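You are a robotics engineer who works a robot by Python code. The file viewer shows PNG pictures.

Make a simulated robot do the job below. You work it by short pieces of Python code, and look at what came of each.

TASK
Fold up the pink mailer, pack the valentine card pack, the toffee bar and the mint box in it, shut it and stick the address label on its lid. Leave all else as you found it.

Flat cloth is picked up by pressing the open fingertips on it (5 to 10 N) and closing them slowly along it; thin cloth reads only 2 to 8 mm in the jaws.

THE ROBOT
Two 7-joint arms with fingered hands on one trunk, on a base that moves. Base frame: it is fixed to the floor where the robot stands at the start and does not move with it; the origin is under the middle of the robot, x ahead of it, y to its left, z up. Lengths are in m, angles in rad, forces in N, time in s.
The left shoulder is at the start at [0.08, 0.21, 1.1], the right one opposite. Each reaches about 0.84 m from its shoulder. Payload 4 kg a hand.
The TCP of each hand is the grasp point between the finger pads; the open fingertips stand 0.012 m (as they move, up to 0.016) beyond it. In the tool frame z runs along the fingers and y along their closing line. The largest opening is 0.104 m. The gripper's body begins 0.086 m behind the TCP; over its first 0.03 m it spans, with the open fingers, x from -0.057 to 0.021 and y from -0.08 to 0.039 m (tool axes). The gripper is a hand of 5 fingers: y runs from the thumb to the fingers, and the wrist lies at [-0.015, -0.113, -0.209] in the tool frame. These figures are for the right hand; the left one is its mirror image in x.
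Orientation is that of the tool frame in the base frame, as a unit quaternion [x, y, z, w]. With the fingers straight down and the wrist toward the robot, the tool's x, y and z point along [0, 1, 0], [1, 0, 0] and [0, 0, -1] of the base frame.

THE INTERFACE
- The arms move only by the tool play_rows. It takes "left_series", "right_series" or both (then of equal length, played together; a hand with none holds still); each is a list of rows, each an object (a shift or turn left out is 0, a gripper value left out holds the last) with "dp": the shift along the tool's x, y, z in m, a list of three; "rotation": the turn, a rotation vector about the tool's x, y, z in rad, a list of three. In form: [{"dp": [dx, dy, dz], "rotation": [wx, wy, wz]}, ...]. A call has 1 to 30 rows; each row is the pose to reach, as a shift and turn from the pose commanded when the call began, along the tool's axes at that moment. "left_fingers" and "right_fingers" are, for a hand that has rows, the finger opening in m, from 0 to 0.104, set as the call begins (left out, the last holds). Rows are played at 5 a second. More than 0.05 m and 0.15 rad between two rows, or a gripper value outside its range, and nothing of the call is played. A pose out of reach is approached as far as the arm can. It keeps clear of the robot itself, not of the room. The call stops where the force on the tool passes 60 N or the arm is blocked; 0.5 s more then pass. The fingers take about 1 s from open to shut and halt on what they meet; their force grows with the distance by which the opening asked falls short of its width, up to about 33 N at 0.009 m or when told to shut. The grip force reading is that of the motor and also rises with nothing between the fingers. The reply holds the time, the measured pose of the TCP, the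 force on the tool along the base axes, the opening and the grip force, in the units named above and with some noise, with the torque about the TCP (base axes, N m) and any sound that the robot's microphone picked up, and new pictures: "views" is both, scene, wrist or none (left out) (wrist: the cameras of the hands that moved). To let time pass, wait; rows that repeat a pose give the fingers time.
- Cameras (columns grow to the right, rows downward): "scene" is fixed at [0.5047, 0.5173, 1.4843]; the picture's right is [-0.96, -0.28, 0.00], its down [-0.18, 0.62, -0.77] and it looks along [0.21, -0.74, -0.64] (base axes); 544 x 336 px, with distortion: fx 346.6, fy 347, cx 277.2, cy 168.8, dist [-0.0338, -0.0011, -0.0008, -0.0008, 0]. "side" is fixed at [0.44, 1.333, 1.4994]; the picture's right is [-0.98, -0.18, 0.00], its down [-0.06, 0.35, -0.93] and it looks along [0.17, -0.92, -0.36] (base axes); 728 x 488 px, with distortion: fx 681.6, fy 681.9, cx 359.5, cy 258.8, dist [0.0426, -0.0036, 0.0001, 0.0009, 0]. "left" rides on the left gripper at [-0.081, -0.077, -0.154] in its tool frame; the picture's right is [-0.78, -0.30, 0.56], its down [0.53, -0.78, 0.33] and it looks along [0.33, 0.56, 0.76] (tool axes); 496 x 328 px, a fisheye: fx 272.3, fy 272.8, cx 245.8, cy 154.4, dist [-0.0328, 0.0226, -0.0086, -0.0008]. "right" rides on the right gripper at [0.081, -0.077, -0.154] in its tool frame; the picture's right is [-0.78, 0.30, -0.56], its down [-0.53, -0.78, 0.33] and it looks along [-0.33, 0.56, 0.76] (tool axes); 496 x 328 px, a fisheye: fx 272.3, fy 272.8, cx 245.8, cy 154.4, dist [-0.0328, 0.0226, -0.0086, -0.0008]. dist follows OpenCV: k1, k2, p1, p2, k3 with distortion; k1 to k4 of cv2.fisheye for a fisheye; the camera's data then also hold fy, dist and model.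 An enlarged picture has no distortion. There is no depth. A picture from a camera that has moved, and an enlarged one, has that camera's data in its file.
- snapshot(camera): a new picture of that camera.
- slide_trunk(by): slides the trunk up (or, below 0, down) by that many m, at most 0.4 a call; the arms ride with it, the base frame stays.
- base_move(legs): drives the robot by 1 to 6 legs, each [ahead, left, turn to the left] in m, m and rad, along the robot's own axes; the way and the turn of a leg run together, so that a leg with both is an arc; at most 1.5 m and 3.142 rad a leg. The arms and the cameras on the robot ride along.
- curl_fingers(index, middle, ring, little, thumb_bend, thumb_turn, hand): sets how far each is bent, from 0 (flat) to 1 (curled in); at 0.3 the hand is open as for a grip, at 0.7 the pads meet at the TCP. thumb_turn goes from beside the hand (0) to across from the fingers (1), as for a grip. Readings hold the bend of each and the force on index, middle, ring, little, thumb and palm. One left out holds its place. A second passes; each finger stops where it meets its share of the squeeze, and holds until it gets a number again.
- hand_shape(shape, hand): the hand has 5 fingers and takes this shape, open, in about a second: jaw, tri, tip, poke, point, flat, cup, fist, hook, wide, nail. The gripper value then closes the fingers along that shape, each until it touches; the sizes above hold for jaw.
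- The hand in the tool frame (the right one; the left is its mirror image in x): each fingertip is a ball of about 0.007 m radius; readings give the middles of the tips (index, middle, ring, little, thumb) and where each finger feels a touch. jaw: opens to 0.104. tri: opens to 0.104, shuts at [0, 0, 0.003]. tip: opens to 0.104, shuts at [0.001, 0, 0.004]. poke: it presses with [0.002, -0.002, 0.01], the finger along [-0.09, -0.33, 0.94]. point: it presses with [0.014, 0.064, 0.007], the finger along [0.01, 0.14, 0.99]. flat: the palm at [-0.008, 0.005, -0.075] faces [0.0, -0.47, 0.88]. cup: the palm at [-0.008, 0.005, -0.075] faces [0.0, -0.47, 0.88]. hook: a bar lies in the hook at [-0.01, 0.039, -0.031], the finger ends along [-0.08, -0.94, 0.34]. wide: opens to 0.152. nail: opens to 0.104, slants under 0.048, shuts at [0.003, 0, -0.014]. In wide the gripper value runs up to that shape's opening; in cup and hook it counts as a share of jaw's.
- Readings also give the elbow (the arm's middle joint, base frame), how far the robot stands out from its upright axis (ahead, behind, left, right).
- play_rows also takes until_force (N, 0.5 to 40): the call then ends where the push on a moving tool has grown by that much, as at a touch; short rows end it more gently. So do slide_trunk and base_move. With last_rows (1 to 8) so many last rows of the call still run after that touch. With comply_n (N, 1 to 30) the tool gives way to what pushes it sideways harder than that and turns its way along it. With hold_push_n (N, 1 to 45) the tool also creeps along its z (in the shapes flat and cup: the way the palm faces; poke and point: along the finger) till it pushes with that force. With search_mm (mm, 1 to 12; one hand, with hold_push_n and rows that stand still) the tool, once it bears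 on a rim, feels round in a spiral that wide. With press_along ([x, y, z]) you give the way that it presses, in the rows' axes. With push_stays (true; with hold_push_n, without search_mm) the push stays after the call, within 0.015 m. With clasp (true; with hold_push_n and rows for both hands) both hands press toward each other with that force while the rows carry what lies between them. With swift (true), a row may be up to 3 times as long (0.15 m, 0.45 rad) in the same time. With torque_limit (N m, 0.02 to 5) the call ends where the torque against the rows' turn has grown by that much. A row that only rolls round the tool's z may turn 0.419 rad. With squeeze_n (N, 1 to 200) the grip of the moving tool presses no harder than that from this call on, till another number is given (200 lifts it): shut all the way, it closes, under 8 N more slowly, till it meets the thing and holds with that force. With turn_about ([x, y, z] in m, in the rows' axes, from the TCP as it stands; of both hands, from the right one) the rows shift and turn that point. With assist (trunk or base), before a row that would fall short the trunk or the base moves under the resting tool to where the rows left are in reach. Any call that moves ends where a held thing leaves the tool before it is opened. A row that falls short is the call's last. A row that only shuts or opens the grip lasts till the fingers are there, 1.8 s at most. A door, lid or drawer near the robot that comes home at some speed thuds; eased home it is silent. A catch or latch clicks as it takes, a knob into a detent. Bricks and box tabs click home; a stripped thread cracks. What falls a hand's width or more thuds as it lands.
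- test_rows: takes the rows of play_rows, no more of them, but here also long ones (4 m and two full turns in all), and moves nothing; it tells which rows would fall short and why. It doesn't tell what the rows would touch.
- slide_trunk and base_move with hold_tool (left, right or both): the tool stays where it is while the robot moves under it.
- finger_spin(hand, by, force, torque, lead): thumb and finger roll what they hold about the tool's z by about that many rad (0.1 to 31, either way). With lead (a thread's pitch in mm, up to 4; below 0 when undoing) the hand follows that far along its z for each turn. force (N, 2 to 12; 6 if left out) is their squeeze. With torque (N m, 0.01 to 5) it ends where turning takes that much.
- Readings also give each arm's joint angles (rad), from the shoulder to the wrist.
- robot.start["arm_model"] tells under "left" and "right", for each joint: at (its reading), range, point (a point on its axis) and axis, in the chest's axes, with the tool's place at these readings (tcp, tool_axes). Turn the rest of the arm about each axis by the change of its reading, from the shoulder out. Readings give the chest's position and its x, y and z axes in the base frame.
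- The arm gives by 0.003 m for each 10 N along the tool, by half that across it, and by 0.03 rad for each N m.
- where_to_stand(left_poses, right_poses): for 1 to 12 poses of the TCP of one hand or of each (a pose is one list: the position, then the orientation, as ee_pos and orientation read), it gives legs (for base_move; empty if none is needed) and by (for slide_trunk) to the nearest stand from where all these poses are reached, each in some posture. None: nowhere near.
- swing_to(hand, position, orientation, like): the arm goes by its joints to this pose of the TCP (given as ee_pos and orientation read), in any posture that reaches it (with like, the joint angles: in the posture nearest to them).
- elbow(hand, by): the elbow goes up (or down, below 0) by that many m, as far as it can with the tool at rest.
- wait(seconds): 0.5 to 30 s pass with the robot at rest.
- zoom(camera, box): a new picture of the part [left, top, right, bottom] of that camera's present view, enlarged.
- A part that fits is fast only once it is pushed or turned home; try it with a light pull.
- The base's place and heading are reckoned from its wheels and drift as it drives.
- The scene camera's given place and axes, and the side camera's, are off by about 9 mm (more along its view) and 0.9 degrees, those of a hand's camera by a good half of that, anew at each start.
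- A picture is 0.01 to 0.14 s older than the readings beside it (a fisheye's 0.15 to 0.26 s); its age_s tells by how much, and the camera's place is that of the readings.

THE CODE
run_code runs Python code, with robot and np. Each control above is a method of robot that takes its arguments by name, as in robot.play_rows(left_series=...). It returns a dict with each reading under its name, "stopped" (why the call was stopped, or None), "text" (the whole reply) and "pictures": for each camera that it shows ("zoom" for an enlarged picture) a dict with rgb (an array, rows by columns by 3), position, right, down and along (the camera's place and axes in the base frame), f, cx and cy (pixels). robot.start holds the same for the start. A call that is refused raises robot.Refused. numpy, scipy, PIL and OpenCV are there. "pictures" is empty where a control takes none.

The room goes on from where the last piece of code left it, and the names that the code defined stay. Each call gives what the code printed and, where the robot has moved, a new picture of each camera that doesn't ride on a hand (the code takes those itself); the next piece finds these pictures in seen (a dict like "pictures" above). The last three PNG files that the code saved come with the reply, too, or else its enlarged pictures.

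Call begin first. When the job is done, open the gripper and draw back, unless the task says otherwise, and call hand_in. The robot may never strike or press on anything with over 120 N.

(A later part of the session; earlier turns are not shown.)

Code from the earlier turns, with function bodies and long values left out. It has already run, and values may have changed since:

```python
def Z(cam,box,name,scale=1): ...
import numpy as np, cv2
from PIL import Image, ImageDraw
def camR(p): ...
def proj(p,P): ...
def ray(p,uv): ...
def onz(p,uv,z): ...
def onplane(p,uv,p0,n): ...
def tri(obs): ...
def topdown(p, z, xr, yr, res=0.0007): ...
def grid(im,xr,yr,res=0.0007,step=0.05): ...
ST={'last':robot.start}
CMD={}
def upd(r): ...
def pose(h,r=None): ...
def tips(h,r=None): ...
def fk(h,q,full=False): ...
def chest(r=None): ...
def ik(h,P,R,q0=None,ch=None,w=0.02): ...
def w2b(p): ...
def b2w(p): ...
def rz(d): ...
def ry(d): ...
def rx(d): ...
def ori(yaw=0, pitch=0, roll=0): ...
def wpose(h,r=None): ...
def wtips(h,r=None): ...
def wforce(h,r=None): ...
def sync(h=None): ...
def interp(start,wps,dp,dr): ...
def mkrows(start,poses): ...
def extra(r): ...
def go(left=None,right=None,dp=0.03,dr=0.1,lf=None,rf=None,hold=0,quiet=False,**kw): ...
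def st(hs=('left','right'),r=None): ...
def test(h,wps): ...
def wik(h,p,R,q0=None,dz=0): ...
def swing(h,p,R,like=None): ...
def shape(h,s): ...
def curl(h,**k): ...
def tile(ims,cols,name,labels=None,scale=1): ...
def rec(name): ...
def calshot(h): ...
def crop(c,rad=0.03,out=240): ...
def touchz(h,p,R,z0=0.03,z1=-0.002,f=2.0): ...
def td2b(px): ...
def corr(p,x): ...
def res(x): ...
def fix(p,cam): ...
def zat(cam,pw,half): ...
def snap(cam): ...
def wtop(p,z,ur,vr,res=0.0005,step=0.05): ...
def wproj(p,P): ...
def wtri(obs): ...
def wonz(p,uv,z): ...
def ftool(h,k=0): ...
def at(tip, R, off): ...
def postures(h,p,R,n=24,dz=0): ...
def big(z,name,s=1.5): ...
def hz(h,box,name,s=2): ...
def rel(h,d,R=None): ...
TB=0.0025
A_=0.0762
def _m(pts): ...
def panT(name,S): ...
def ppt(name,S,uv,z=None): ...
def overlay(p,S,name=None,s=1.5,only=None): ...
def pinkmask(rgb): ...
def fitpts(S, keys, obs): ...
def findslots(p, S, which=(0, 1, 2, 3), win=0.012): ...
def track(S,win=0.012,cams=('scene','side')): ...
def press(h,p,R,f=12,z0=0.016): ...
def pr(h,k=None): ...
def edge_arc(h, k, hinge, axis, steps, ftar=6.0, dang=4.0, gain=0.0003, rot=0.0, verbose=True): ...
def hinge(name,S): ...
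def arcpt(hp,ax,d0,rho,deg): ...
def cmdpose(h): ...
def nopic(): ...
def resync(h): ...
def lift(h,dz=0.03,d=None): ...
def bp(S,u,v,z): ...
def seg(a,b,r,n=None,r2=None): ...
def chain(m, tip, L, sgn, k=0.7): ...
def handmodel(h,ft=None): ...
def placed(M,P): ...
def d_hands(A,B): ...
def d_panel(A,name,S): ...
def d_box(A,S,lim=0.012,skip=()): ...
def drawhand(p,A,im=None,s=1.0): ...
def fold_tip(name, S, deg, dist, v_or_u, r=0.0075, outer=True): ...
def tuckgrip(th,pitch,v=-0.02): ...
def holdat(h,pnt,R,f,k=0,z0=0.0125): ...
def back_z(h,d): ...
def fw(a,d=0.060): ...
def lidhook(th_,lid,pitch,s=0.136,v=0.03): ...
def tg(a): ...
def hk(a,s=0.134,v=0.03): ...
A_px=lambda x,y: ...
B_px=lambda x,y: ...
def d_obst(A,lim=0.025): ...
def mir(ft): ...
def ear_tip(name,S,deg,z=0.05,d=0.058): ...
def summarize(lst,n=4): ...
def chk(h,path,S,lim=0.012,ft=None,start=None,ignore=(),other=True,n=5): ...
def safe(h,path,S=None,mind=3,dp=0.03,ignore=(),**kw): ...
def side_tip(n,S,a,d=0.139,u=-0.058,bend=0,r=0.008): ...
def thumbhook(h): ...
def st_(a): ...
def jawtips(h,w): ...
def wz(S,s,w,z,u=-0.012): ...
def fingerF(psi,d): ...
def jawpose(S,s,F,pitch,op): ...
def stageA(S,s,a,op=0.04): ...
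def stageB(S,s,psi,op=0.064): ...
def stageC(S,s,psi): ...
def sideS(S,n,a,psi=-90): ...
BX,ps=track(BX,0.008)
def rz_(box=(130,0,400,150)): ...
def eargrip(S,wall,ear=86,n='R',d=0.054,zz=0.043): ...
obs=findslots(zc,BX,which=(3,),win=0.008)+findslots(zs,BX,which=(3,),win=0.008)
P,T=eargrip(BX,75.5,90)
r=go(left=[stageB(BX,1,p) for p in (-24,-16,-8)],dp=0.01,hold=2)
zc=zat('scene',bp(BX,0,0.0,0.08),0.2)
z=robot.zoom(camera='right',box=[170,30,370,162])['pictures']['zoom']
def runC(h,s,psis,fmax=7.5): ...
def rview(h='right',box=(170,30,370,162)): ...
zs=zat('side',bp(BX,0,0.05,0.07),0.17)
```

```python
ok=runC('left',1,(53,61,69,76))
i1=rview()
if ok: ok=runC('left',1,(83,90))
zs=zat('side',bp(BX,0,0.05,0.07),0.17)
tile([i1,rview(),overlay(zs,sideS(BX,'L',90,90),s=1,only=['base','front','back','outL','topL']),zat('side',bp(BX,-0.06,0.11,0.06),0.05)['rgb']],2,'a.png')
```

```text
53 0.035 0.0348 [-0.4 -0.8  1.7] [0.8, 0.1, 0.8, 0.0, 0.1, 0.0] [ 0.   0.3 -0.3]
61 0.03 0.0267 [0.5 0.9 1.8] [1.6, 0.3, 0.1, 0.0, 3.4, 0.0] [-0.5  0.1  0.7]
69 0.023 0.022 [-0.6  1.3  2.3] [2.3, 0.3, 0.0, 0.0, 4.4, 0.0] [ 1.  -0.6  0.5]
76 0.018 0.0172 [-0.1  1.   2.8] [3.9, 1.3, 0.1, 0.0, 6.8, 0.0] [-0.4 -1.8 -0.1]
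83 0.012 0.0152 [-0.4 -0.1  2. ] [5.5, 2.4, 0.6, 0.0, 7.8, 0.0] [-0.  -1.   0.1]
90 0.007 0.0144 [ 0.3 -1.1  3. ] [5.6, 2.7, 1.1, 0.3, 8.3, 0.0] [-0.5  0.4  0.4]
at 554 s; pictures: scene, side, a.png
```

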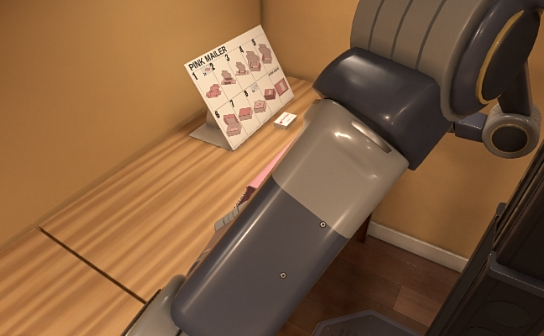

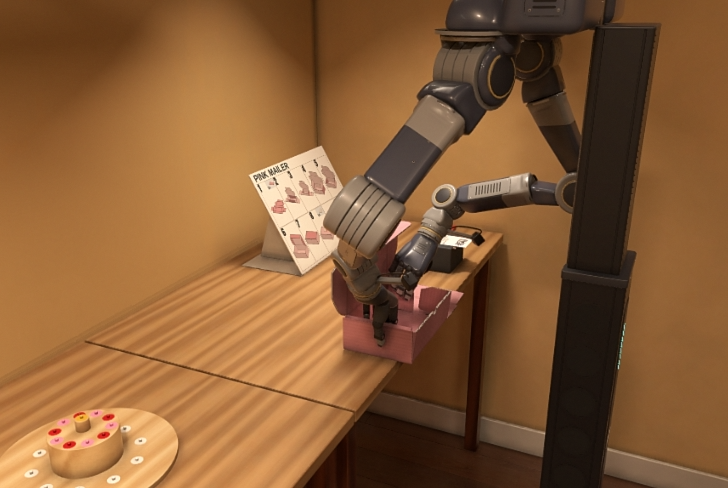

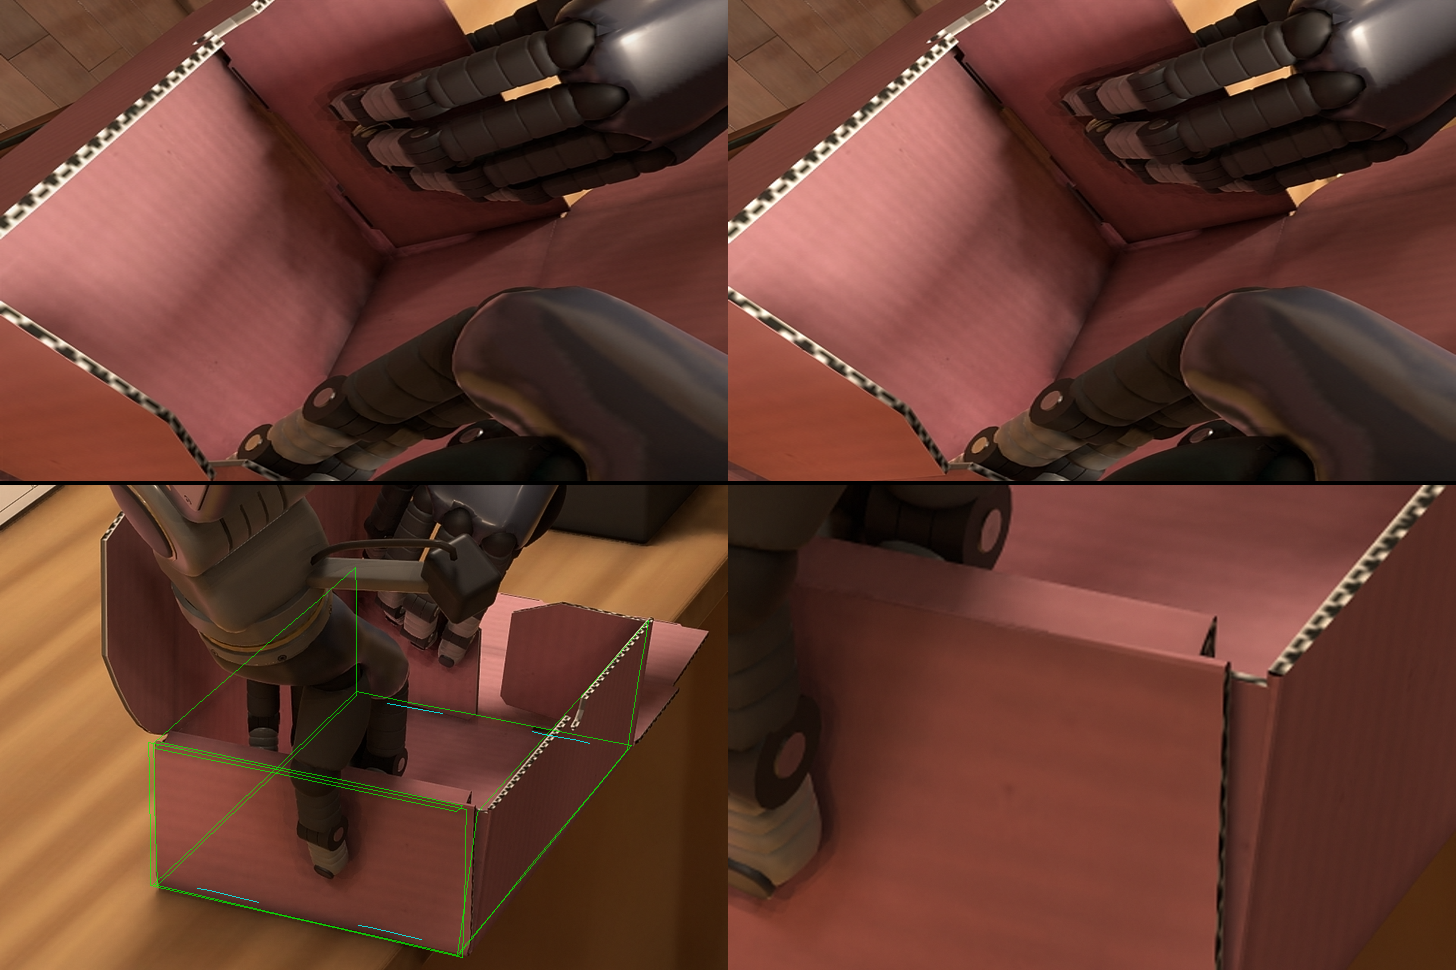

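```python
for f in (20,28):
    r=go(left=CMD['left'],lf=0.0,squeeze_n=f,hold=4); print(f,r['left_width'],np.round(wforce('left'),1),r['left_finger forces'],np.round(wforce('right'),1))
    if any('click' in l for l in extra(r)): break
zs=zat('side',bp(BX,0,0.05,0.07),0.17)
tile([rview(box=(200,40,320,120)),rview(),overlay(zs,sideS(BX,'L',90,90),s=1,only=['base','front','back','outL','topL']),zat('side',bp(BX,-0.06,0.11,0.06),0.05)['rgb']],2,'a.png')
```

```text
20 0.0132 [-0.4 -1.7  1.3] [8.8, 4.3, 1.5, 0.2, 13.0, 0.0] [-1.1  0.1  0.2]
28 0.0105 [-0.3 -1.   2.1] [12.3, 6.6, 2.4, 1.8, 21.7, 0.1] [-0.1  0.6  0.6]
at 556 s; pictures: scene, side, a.png
```

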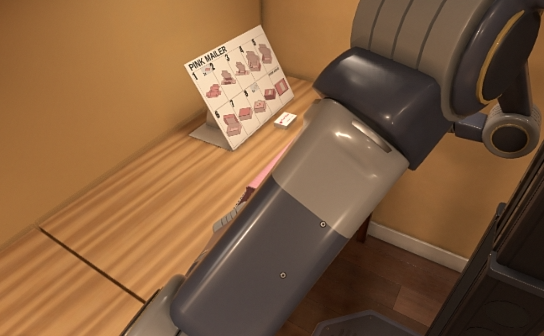

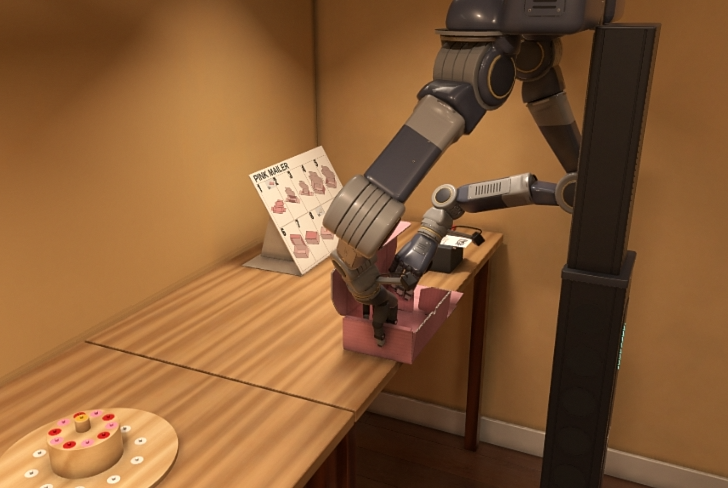

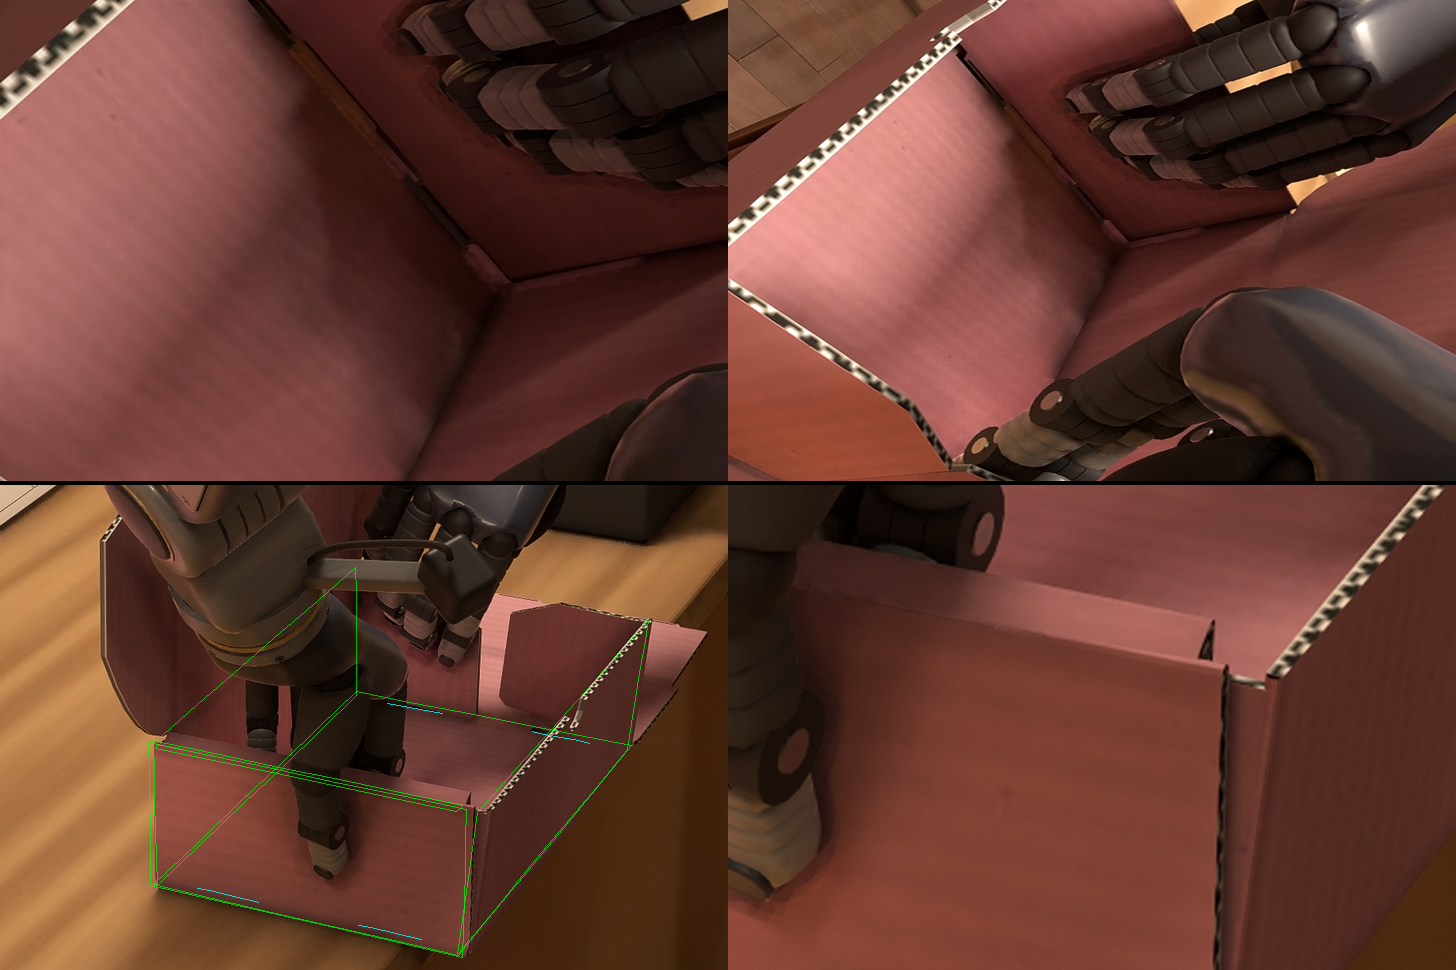

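```python
BX.update(u=-0.1645,v=-0.0065,yaw=-0.7,front=84,outL=90,topL=55,inL=120,earBL=90,earFL=90,earFR=87)
go(left=CMD['left'],lf=0.0,squeeze_n=14,hold=2); pr('left')
go(right=CMD['right'],rf=0.035,hold=3)
def eargripF(S,wall,ear=87,n='R',d=0.044,zz=0.05):
    s=1 if n=='L' else -1
    T=dict(S,front=wall); T['earF'+n]=ear
    p=ppt('earF'+n,T,(-A_-zz,s*(0.1133+d)),z=TB/2); R=ori(S['yaw']-s*ear,0,s*(-3+(90-wall)*-1))
    return (p+R.apply([0,0,-0.003]),R),T
P,T=eargripF(BX,84); print(P[0],d_box(placed(handmodel('right',jawtips('right',0.003)),P),T,0.01))
safe('right',[rel('right',(-0.012,0,0.055)),(P[0]+[0,0,0.045],P[1])],dp=0.015); safe('right',P,dp=0.012,hold=1)
zs=zat('side',bp(BX,0,0.0,0.07),0.19)
tile([overlay(zs,BX,s=1,only=['base','front','back','outL','earFR','earBR','lid','dustL']),rview(box=(130,70,370,230))],2,'a.png')
```

```text
l [-0.1736  0.1076  0.0387] F [ 0.2 -1.8  3.2] [6.8, 3.8, 1.5, 0.8, 10.8, 0.1] [[-0.0052, 0.0072, 0.0037], [0.0111, 0.0057, 0.0032], [0.0277, 0.0062, 0.0003], [0.0431, 0.0054, -0.0122], [0.0, -0.0035, 0.0021]]
[-0.2032 -0.1217  0.0585] [(-1, 'little', 'earBR'), (0, 'index', 'earFR'), (0, 'middle', 'earFR'), (0, 'thumb', 'earFR'), (1, 'ring', 'earFR'), (6, 'ring', 'earBR')]
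  near: [(9, 'little', 'lid')]
at 563 s; pictures: scene, side, a.png
```

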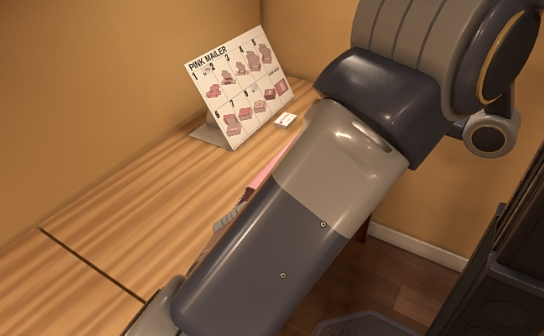

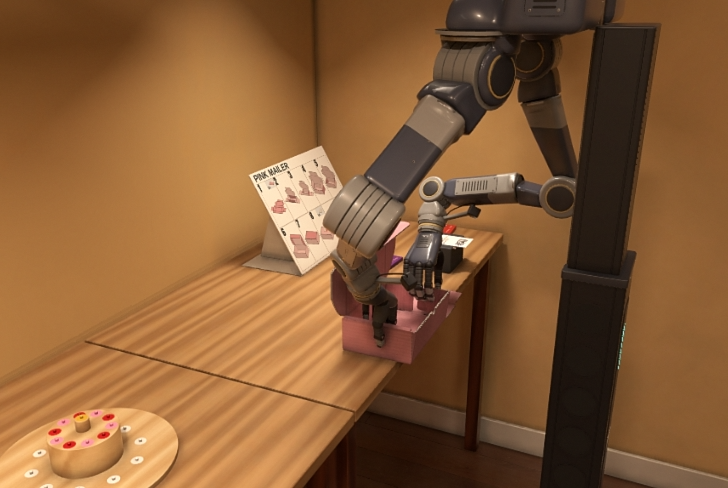

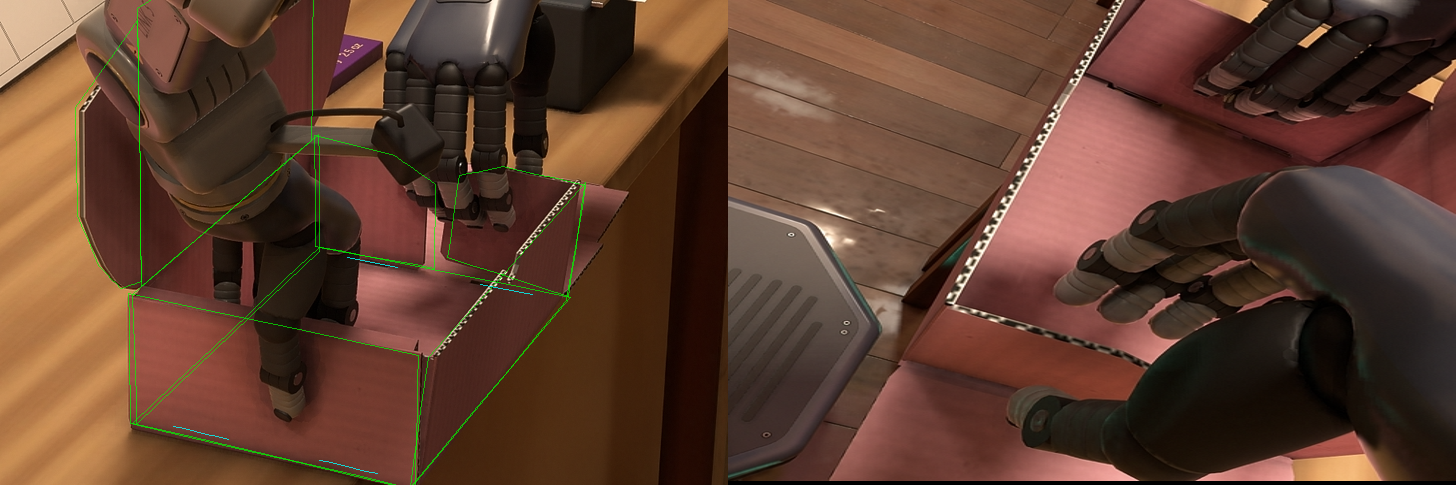

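```python
BX.update(u=-0.163,v=-0.006,yaw=0.2)
r=go(right=CMD['right'],rf=0.0,squeeze_n=24,hold=4); pr('right')
P0=eargripF(BX,84)[0]; C0=CMD['right']
for a in (86,88,90,91.5,93):
    P1=eargripF(BX,a)[0]
    r=go(right=(C0[0]+P1[0]-P0[0],P1[1]*P0[1].inv()*C0[1]),hold=2); print(a,wpose('right')[0],r.get('right_mean force'),np.round(wforce('left'),1),r['left_width'])
    if np.linalg.norm(wforce('right'))>11 or a>=90 and wforce('right')[2]>6: break
zs=zat('side',bp(BX,0,0.0,0.07),0.19)
tile([overlay(zs,dict(BX,front=90),s=1,only=['base','front','back','outL','earFR']),zat('side',bp(BX,-0.06,0.11,0.06),0.05)['rgb']],2,'a.png')
```

```text
r [-0.2047 -0.1234  0.0588] F [ 0.1 -2.3 -0.6] [13.0, 4.7, 3.3, 0.0, 23.0, 0.0] [[0.0057, -0.0016, 0.0035], [-0.0118, -0.0029, 0.0039], [-0.0287, -0.0016, 0.0], None, [0.0003, -0.0053, 0.004]]
86 [-0.2029 -0.1212  0.0595] [-1.68, -1.65, 2.79] [0.5 0.  4.2] 0.0098
88 [-0.201  -0.1228  0.0582] [-2.8, -1.51, 4.79] [-0.   0.5  3.4] 0.0099
90 [-0.1992 -0.122   0.0576] [-4.18, -1.63, 9.12] [-0.   0.8  3.6] 0.0099
at 568 s; pictures: scene, side, a.png
```

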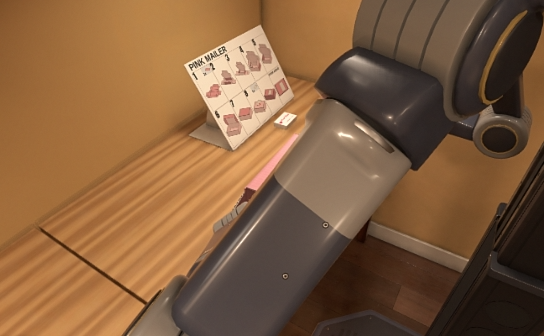

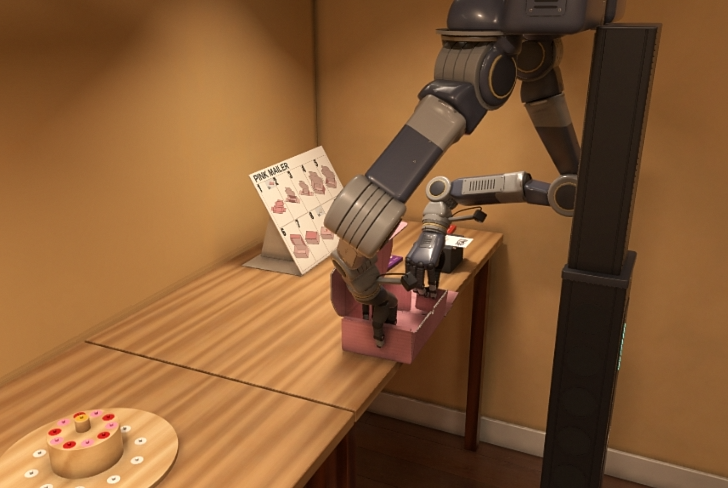

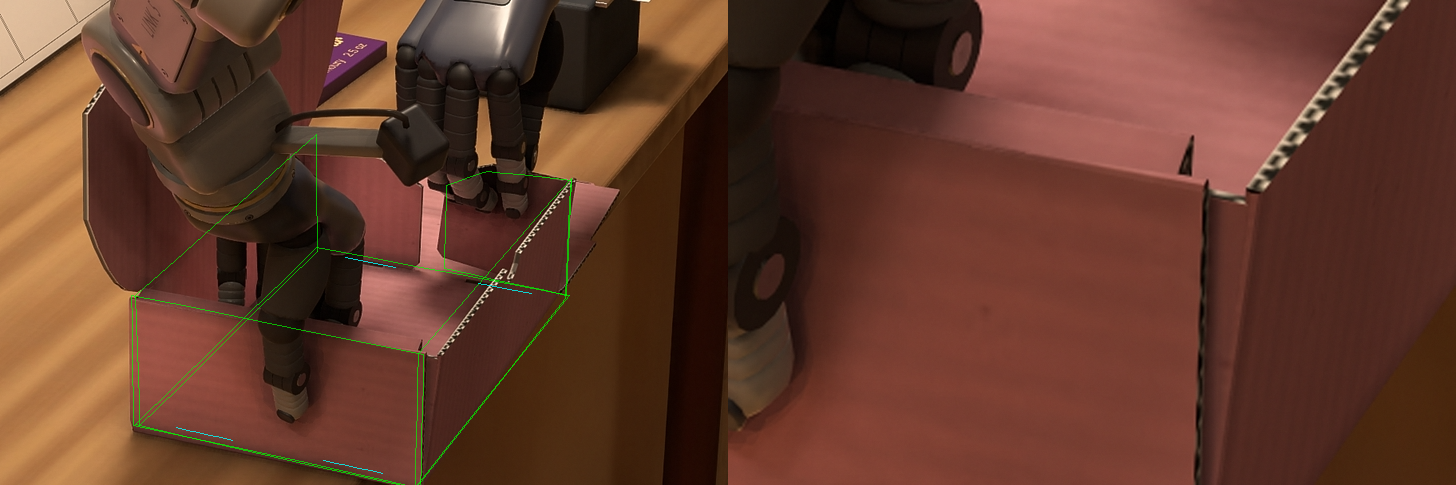

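```python
go(right=C0,dp=0.004); go(right=CMD['right'],rf=0.035,hold=3)
go(right=rel('right',(0,0,0.06)),dp=0.015)
go(left=rel('left',(0,0,0.0008)),hold=1); pr('left')
go(left=rel('left',(0.075,0,0)),dp=0.006,hold=1); pr('left')
BX['u']+=0.075
go(right=((-0.17,-0.1,0.16),ori(45,10))); shape('right','point'); fr=ftool('right')
zs=zat('side',bp(BX,0,0.0,0.04),0.19)
overlay(zs,dict(BX,front=85),'a.png',s=1.6,only=['base','front','back','outL','earFR','outR'])
```

```text
l [-0.1732  0.1096  0.0384] F [-0.3  0.6  2.6] [5.7, 3.2, 0.8, 0.2, 10.6, 0.1] [[-0.0052, 0.0053, 0.0037], [0.0104, 0.0059, 0.0021], [0.0276, 0.0057, 0.0001], None, [-0.0001, -0.0029, 0.0022]]
l [-0.0999  0.1069  0.0392] F [-0.4 -0.8  2.4] [6.5, 4.0, 0.6, 0.1, 10.7, 0.1] [[-0.0055, 0.0048, 0.0033], [0.0112, 0.0047, 0.0027], [0.0275, 0.0053, 0.0002], None, [-0.0001, -0.0043, 0.0012]]
at 579 s; pictures: scene, side, a.png
```

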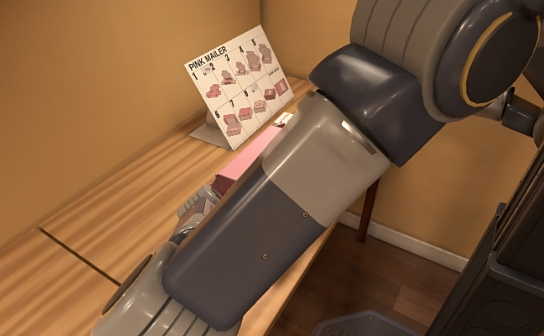

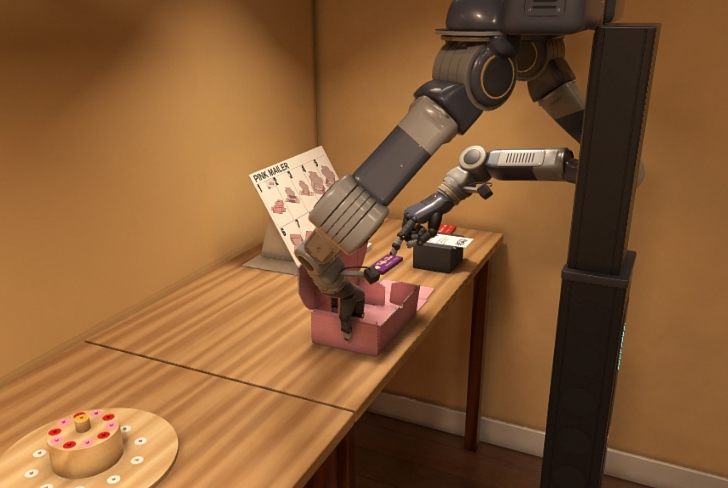

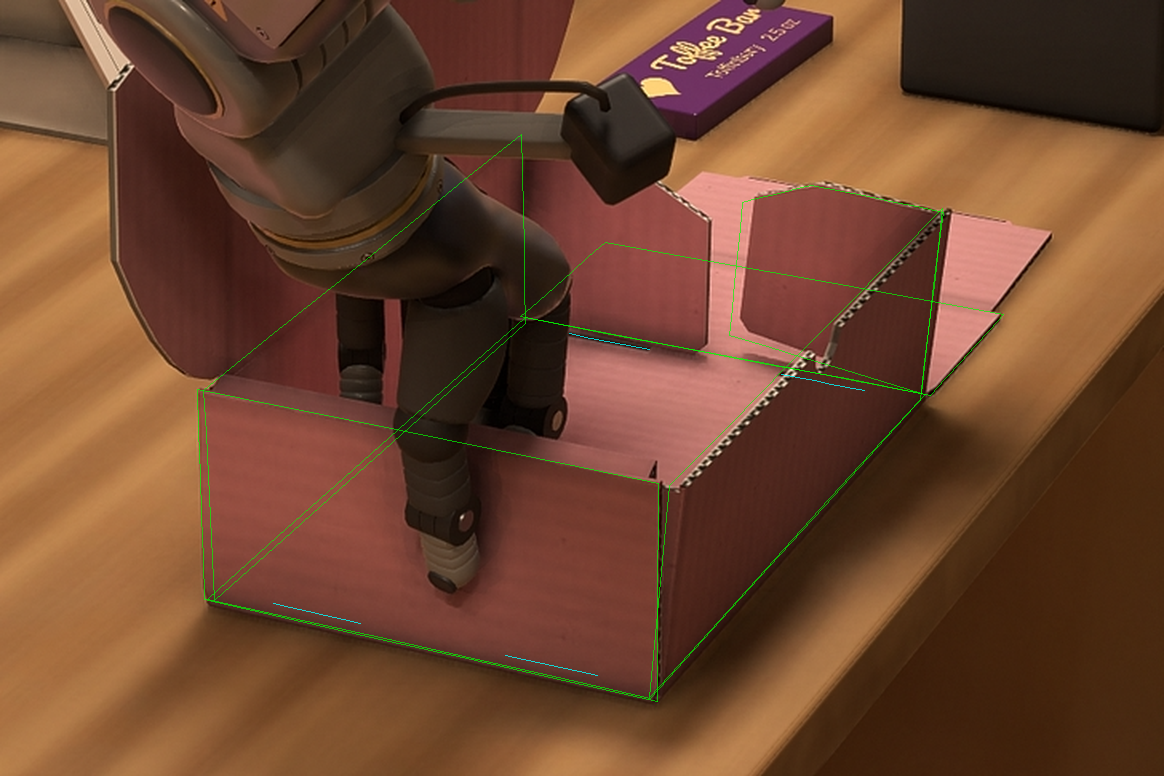

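```python
BX.update(u=-0.089,v=-0.006,yaw=0.1,front=84.5)
tp=bp(BX,-0.056,0.114,0.10); print(tp, wpose('left')[0])
AL=placed(handmodel('left'),wpose('left')); MR=handmodel('right')
for yaw in (20,35,50):
  for pit in (0,10):
    P=at(tp-[0,0,0.02],ori(yaw,pit),fr); A=placed(MR,P); print(yaw,pit,d_hands(A,AL),d_box(A,BX,0.012)[:4],test('right',[(P[0]+[-0.02,-0.05,0.04],P[1]),P]).split('\n')[0][:60])
```

```text
[-0.1452  0.1079  0.1   ] [-0.0994  0.1065  0.0395]
20 0 (23, np.str_('index'), np.str_('palm')) [(-6, 'index', 'topL'), (-5, 'index', 'inL'), (-2, 'index', 'earFL'), (-2, 'index', 'outL')] every row is in reach
20 10 (26, np.str_('index'), np.str_('palm')) [(-6, 'index', 'topL'), (-5, 'index', 'inL'), (-2, 'index', 'earFL'), (-2, 'index', 'outL')] every row is in reach
35 0 (22, np.str_('index'), np.str_('palm')) [(-6, 'index', 'topL'), (-5, 'index', 'inL'), (-2, 'index', 'earFL'), (-2, 'index', 'outL')] every row is in reach
35 10 (25, np.str_('index'), np.str_('palm')) [(-6, 'index', 'topL'), (-5, 'index', 'inL'), (-2, 'index', 'earFL'), (-2, 'index', 'outL')] every row is in reach
50 0 (14, np.str_('ring'), np.str_('index')) [(-6, 'index', 'topL'), (-5, 'index', 'inL'), (-2, 'index', 'earFL'), (-2, 'index', 'outL')] every row is in reach
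50 10 (18, np.str_('ring'), np.str_('index')) [(-6, 'index', 'topL'), (-5, 'index', 'inL'), (-2, 'index', 'earFL'), (-2, 'index', 'outL')] every row is in reach
at 579 s; pictures: scene, side
```

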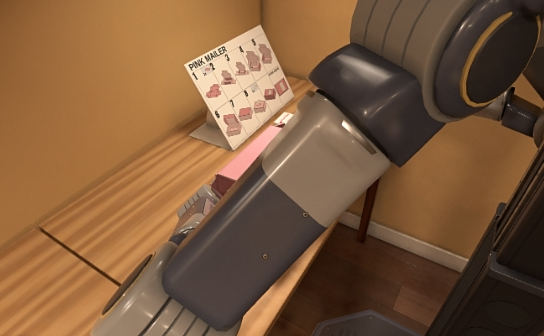

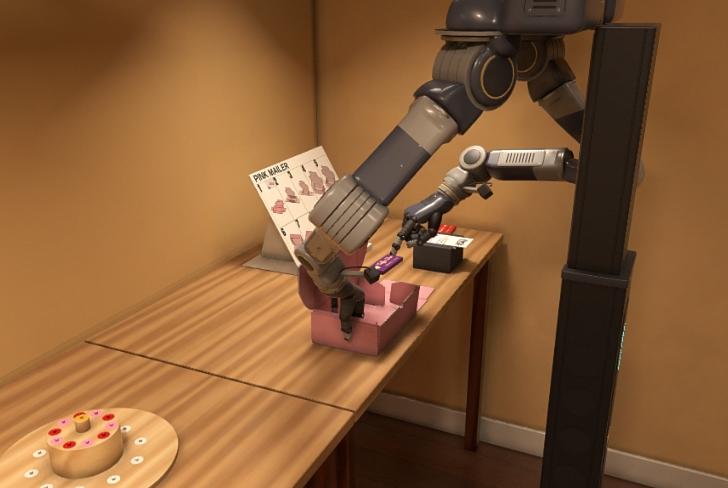

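```python
RP=ori(40,0); tp=bp(BX,-0.056,0.1125,0.10)
safe('right',[at(tp+[-0.04,-0.07,0.03],RP,fr),at(tp,RP,fr)],dp=0.025); safe('right',at(tp-[0,0,0.011],RP,fr),dp=0.005,hold=1,mind=0)
i0=zat('side',bp(BX,-0.055,0.11,0.07),0.05)['rgb']
for i in range(9):
    r=go(right=rel('right',(0,0,-0.002)),hold=1); print(np.round(wtips('right')[0],4),np.round(wforce('right'),1),r['right_finger forces'][0],r['left_width'],np.round(wforce('left'),1))
    if wforce('right')[2]>15 or any('click' in l for l in extra(r)): break
tile([i0,zat('side',bp(BX,-0.055,0.11,0.07),0.05)['rgb']],2,'a.png')
```

```text
near: [(18, 'index', 'other palm')]
  near: [(2, 'index', 'topL'), (3, 'index', 'inL'), (7, 'index', 'earFL'), (8, 'index', 'outL'), (20, 'index', 'other palm')]
[-0.1455  0.1047  0.0878] [-0.6 -0.3 -0.9] 0.0 0.0073 [-0.2 -0.1  1.8]
[-0.147   0.1049  0.085 ] [-0.7  0.   0.6] 0.1 0.0073 [-0.7 -1.1  2. ]
[-0.1465  0.1057  0.0832] [-0.4 -0.6  0.5] 1.4 0.0073 [-0.1  0.1  2.3]
[-0.1467  0.1051  0.0838] [-1.7 -0.1  3.2] 3.0 0.0073 [0.9 0.5 1.2]
[-0.1438  0.1083  0.0825] [-0.9  0.8  3.8] 3.7 0.0069 [1.1 1.1 3. ]
[-0.1441  0.1083  0.0828] [-1.1  0.4  5.9] 5.6 0.0069 [0.8 1.4 2.2]
[-0.1456  0.1075  0.0817] [-1.2  0.4  8.5] 7.8 0.0069 [0.6 2.2 2.1]
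[-0.1449  0.107   0.0818] [-0.6  1.  11.8] 10.1 0.0069 [1.7 1.3 1.5]
[-0.1455  0.1092  0.0805] [-3.   1.4 12.5] 11.9 0.0069 [1.4 0.4 1.4]
at 588 s; pictures: scene, side, a.png
```

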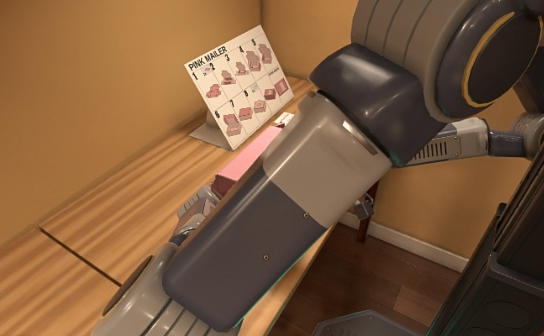

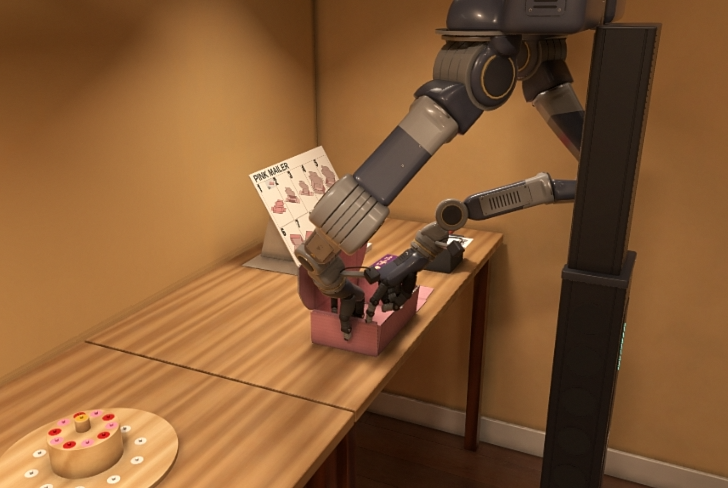

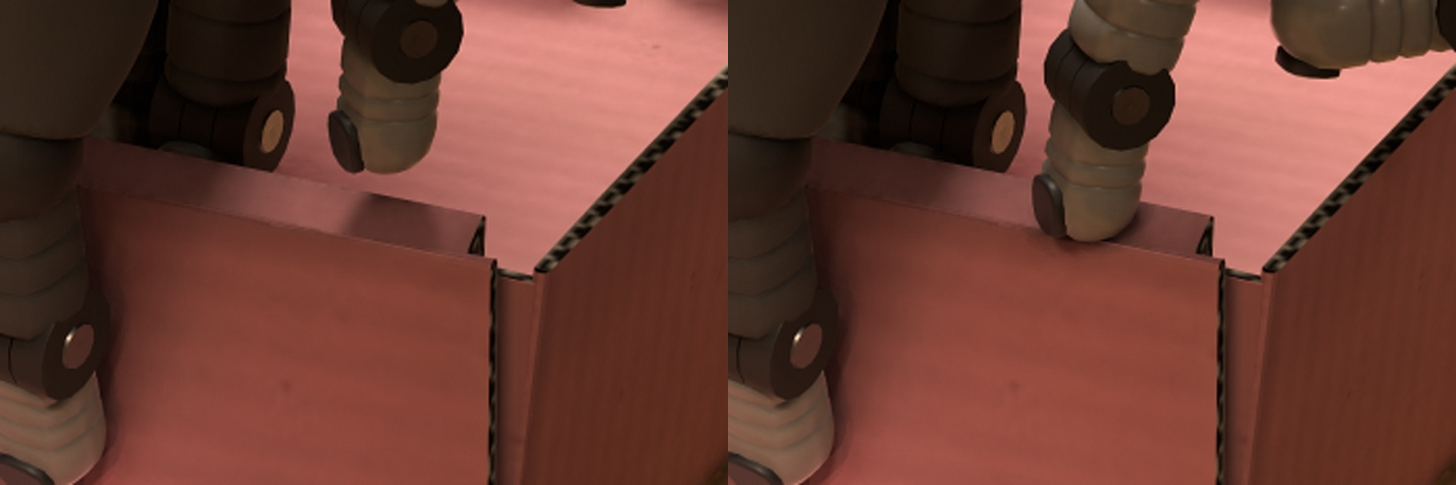

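```python
go(right=rel('right',(0,0,0.018)),dp=0.004,hold=1)
go(left=CMD['left'],lf=0.0,squeeze_n=7,hold=2); pr('left')
def mtip(h,k=0,n=3):
    return np.mean([wtips(h,upd(robot.wait(seconds=0.5)))[k] for i in range(n)],0)
t0=mtip('right'); print(t0, ST['last']['right_fingertips'][0])
vt=0.1035
go(right=rel('right',(0,vt-t0[1],0.0845-t0[2])),dp=0.003,hold=1)
for i in range(13):
    t=wtips('right')[0]
    r=go(right=rel('right',(0,np.clip(0.5*(vt-t[1]),-0.001,0.001),-0.002)),hold=1); print(np.round(wtips('right')[0],4),np.round(wforce('right'),1),r['right_finger forces'][0],r['left_width'],np.round(wforce('left'),1))
    if wforce('right')[2]>24 or any('click' in l for l in extra(r)) or wtips('right')[0][2]<0.077: break
tile([zat('side',bp(BX,-0.055,0.11,0.07),0.05)['rgb'],zat('side',bp(BX,0,0.05,0.05),0.15)['rgb']],2,'a.png')
```

```text
l [-0.0993  0.1065  0.0392] F [-0.4  0.2  2.1] [3.5, 2.1, 0.0, 0.0, 5.4, 0.0] [[-0.0053, 0.0059, 0.0041], [0.011, 0.005, 0.0027], None, None, [-0.0002, -0.0048, 0.0028]]
[-0.1449  0.1034  0.0883] [0.0125, 0.0621, 0.0003]
[-0.1459  0.1058  0.0836] [-0.8 -0.8  1.2] 0.7 0.0074 [-0.7 -0.3  2.5]
[-0.1465  0.1037  0.0816] [-0.9  0.6  3. ] 2.9 0.0074 [-0.5  0.2  2.2]
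[-0.1448  0.1064  0.0814] [-0.   0.5  4.5] 4.8 0.0075 [1.5 1.1 2.6]
[-0.1456  0.1065  0.0822] [-1.7  2.2  5.6] 6.0 0.0075 [0.3 0.6 2.8]
[-0.1459  0.1076  0.0814] [-2.   2.2  9. ] 8.6 0.0075 [0.6 0.6 1.7]
[-0.1463  0.1061  0.0798] [-1.9  3.4 10.1] 10.5 0.0058 [ 1.2 -0.7  2.3]
[-0.1458  0.1051  0.0805] [-2.3  3.9 11.4] 12.8 0.0051 [ 1.1 -0.7  0.6]
[-0.1449  0.1044  0.0801] [-2.9  3.1 15.7] 16.1 0.0051 [ 2.1 -0.3  1. ]
[-0.1452  0.1048  0.0801] [-3.8  3.2 17.7] 18.1 0.0052 [ 2.6 -0.3  0.9]
  ! off target right [0.0016 0.0051 0.0114] 0.05720666871276978
[-0.144   0.1041  0.0803] [-3.7  3.4 20. ] 20.6 0.0045 [2.3 0.2 0.1]
[-0.1451  0.1049  0.0797] [-3.9  3.4 22.5] 22.6 0.0058 [3.  0.1 0.4]
[-0.1455  0.1055  0.0799] [-5.8  3.  25.2] 25.5 0.0061 [ 2.2  0.1 -0.4]
at 601 s; pictures: scene, side, a.png
```

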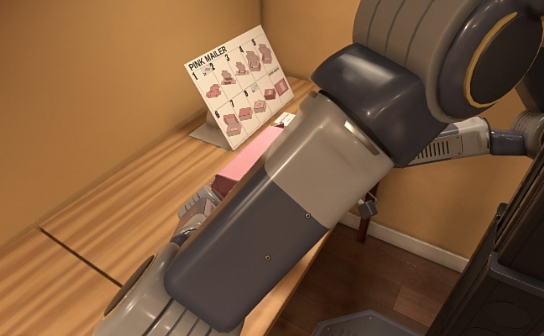

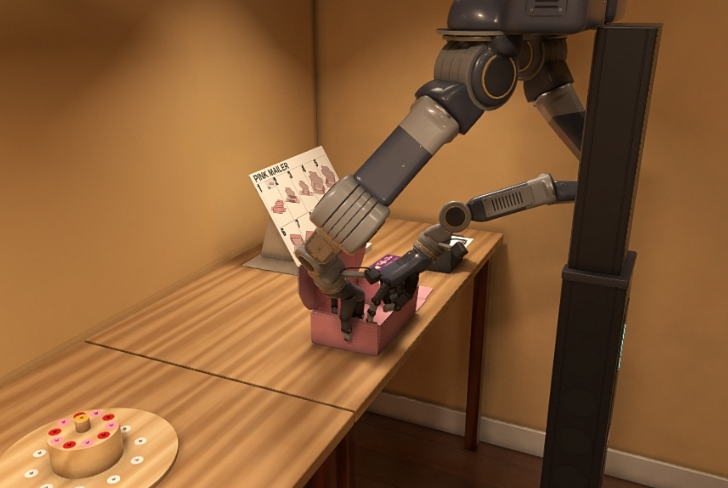

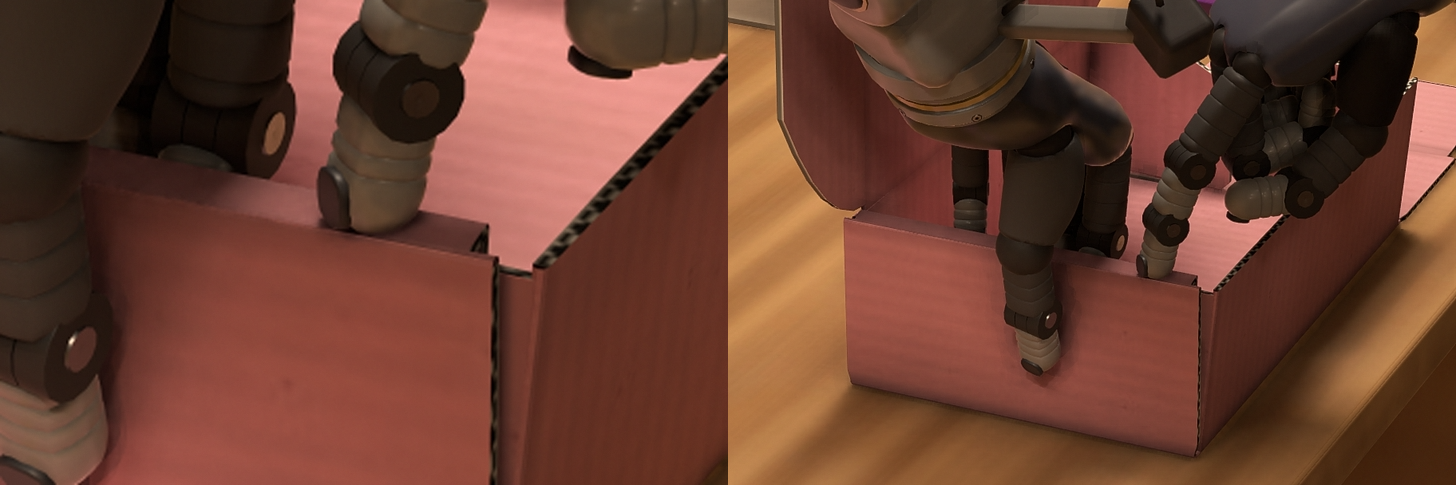

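```python
LOG=[]
def upd(r):
    if 'left_ee_pos' in r: ST['last']=r
    LOG.append(r['text']); return r
r=go(left=CMD['left'],lf=0.0,squeeze_n=25,hold=4); pr('left'); pr('right',0); print(r['left_width'], [k for k in r.keys() if not k.startswith(('left','right'))])
i0=zat('side',bp(BX,-0.055,0.11,0.07),0.05)['rgb']
resync('right'); go(right=rel('right',(0,0,0.035)),dp=0.005,hold=1)
i1=zat('side',bp(BX,-0.055,0.11,0.07),0.05)['rgb']
safe('right',((-0.08,-0.16,0.13),ori(75,25)))
pR=snap('right'); uv=wproj(pR,bp(BX,0,0.11,0.01))[0]; print(uv)
z=robot.zoom(camera='right',box=[int(uv[0]-60),int(uv[1]-40),int(uv[0]+60),int(uv[1]+40)])['pictures']['zoom']
tile([i0,i1,Image.fromarray(pR['rgb']).resize((728,481)),Image.fromarray(z['rgb']).resize((728,481))],2,'a.png')
```

```text
l [-0.0991  0.108   0.0384] F [ 3.6  0.  -0.3] [12.2, 7.0, 2.8, 0.2, 21.9, 0.0] [[-0.0067, 0.0064, 0.0036], [0.0098, 0.0062, 0.0027], [0.0263, 0.005, 0.0008], [0.0422, 0.0044, -0.0126], [-0.0003, -0.0044, 0.0025]]
r [-0.1466  0.106   0.0794] F [-5.3  2.7 25.4] [25.2, 0.1, 0.0, 0.0, 0.1, 0.1] [0.0123, 0.0658, 0.0039]
0.0046 ['stopped', 'text', 't', 'trunk travel left (down, up)', 'robot x, y, heading', 'stands out', 'chest position', 'chest axes', 'pictures']
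  near: [(8, 'index', 'other index'), (11, 'index', 'other palm')]
[166.367  111.0341]
at 607 s; pictures: scene, side, a.png
```

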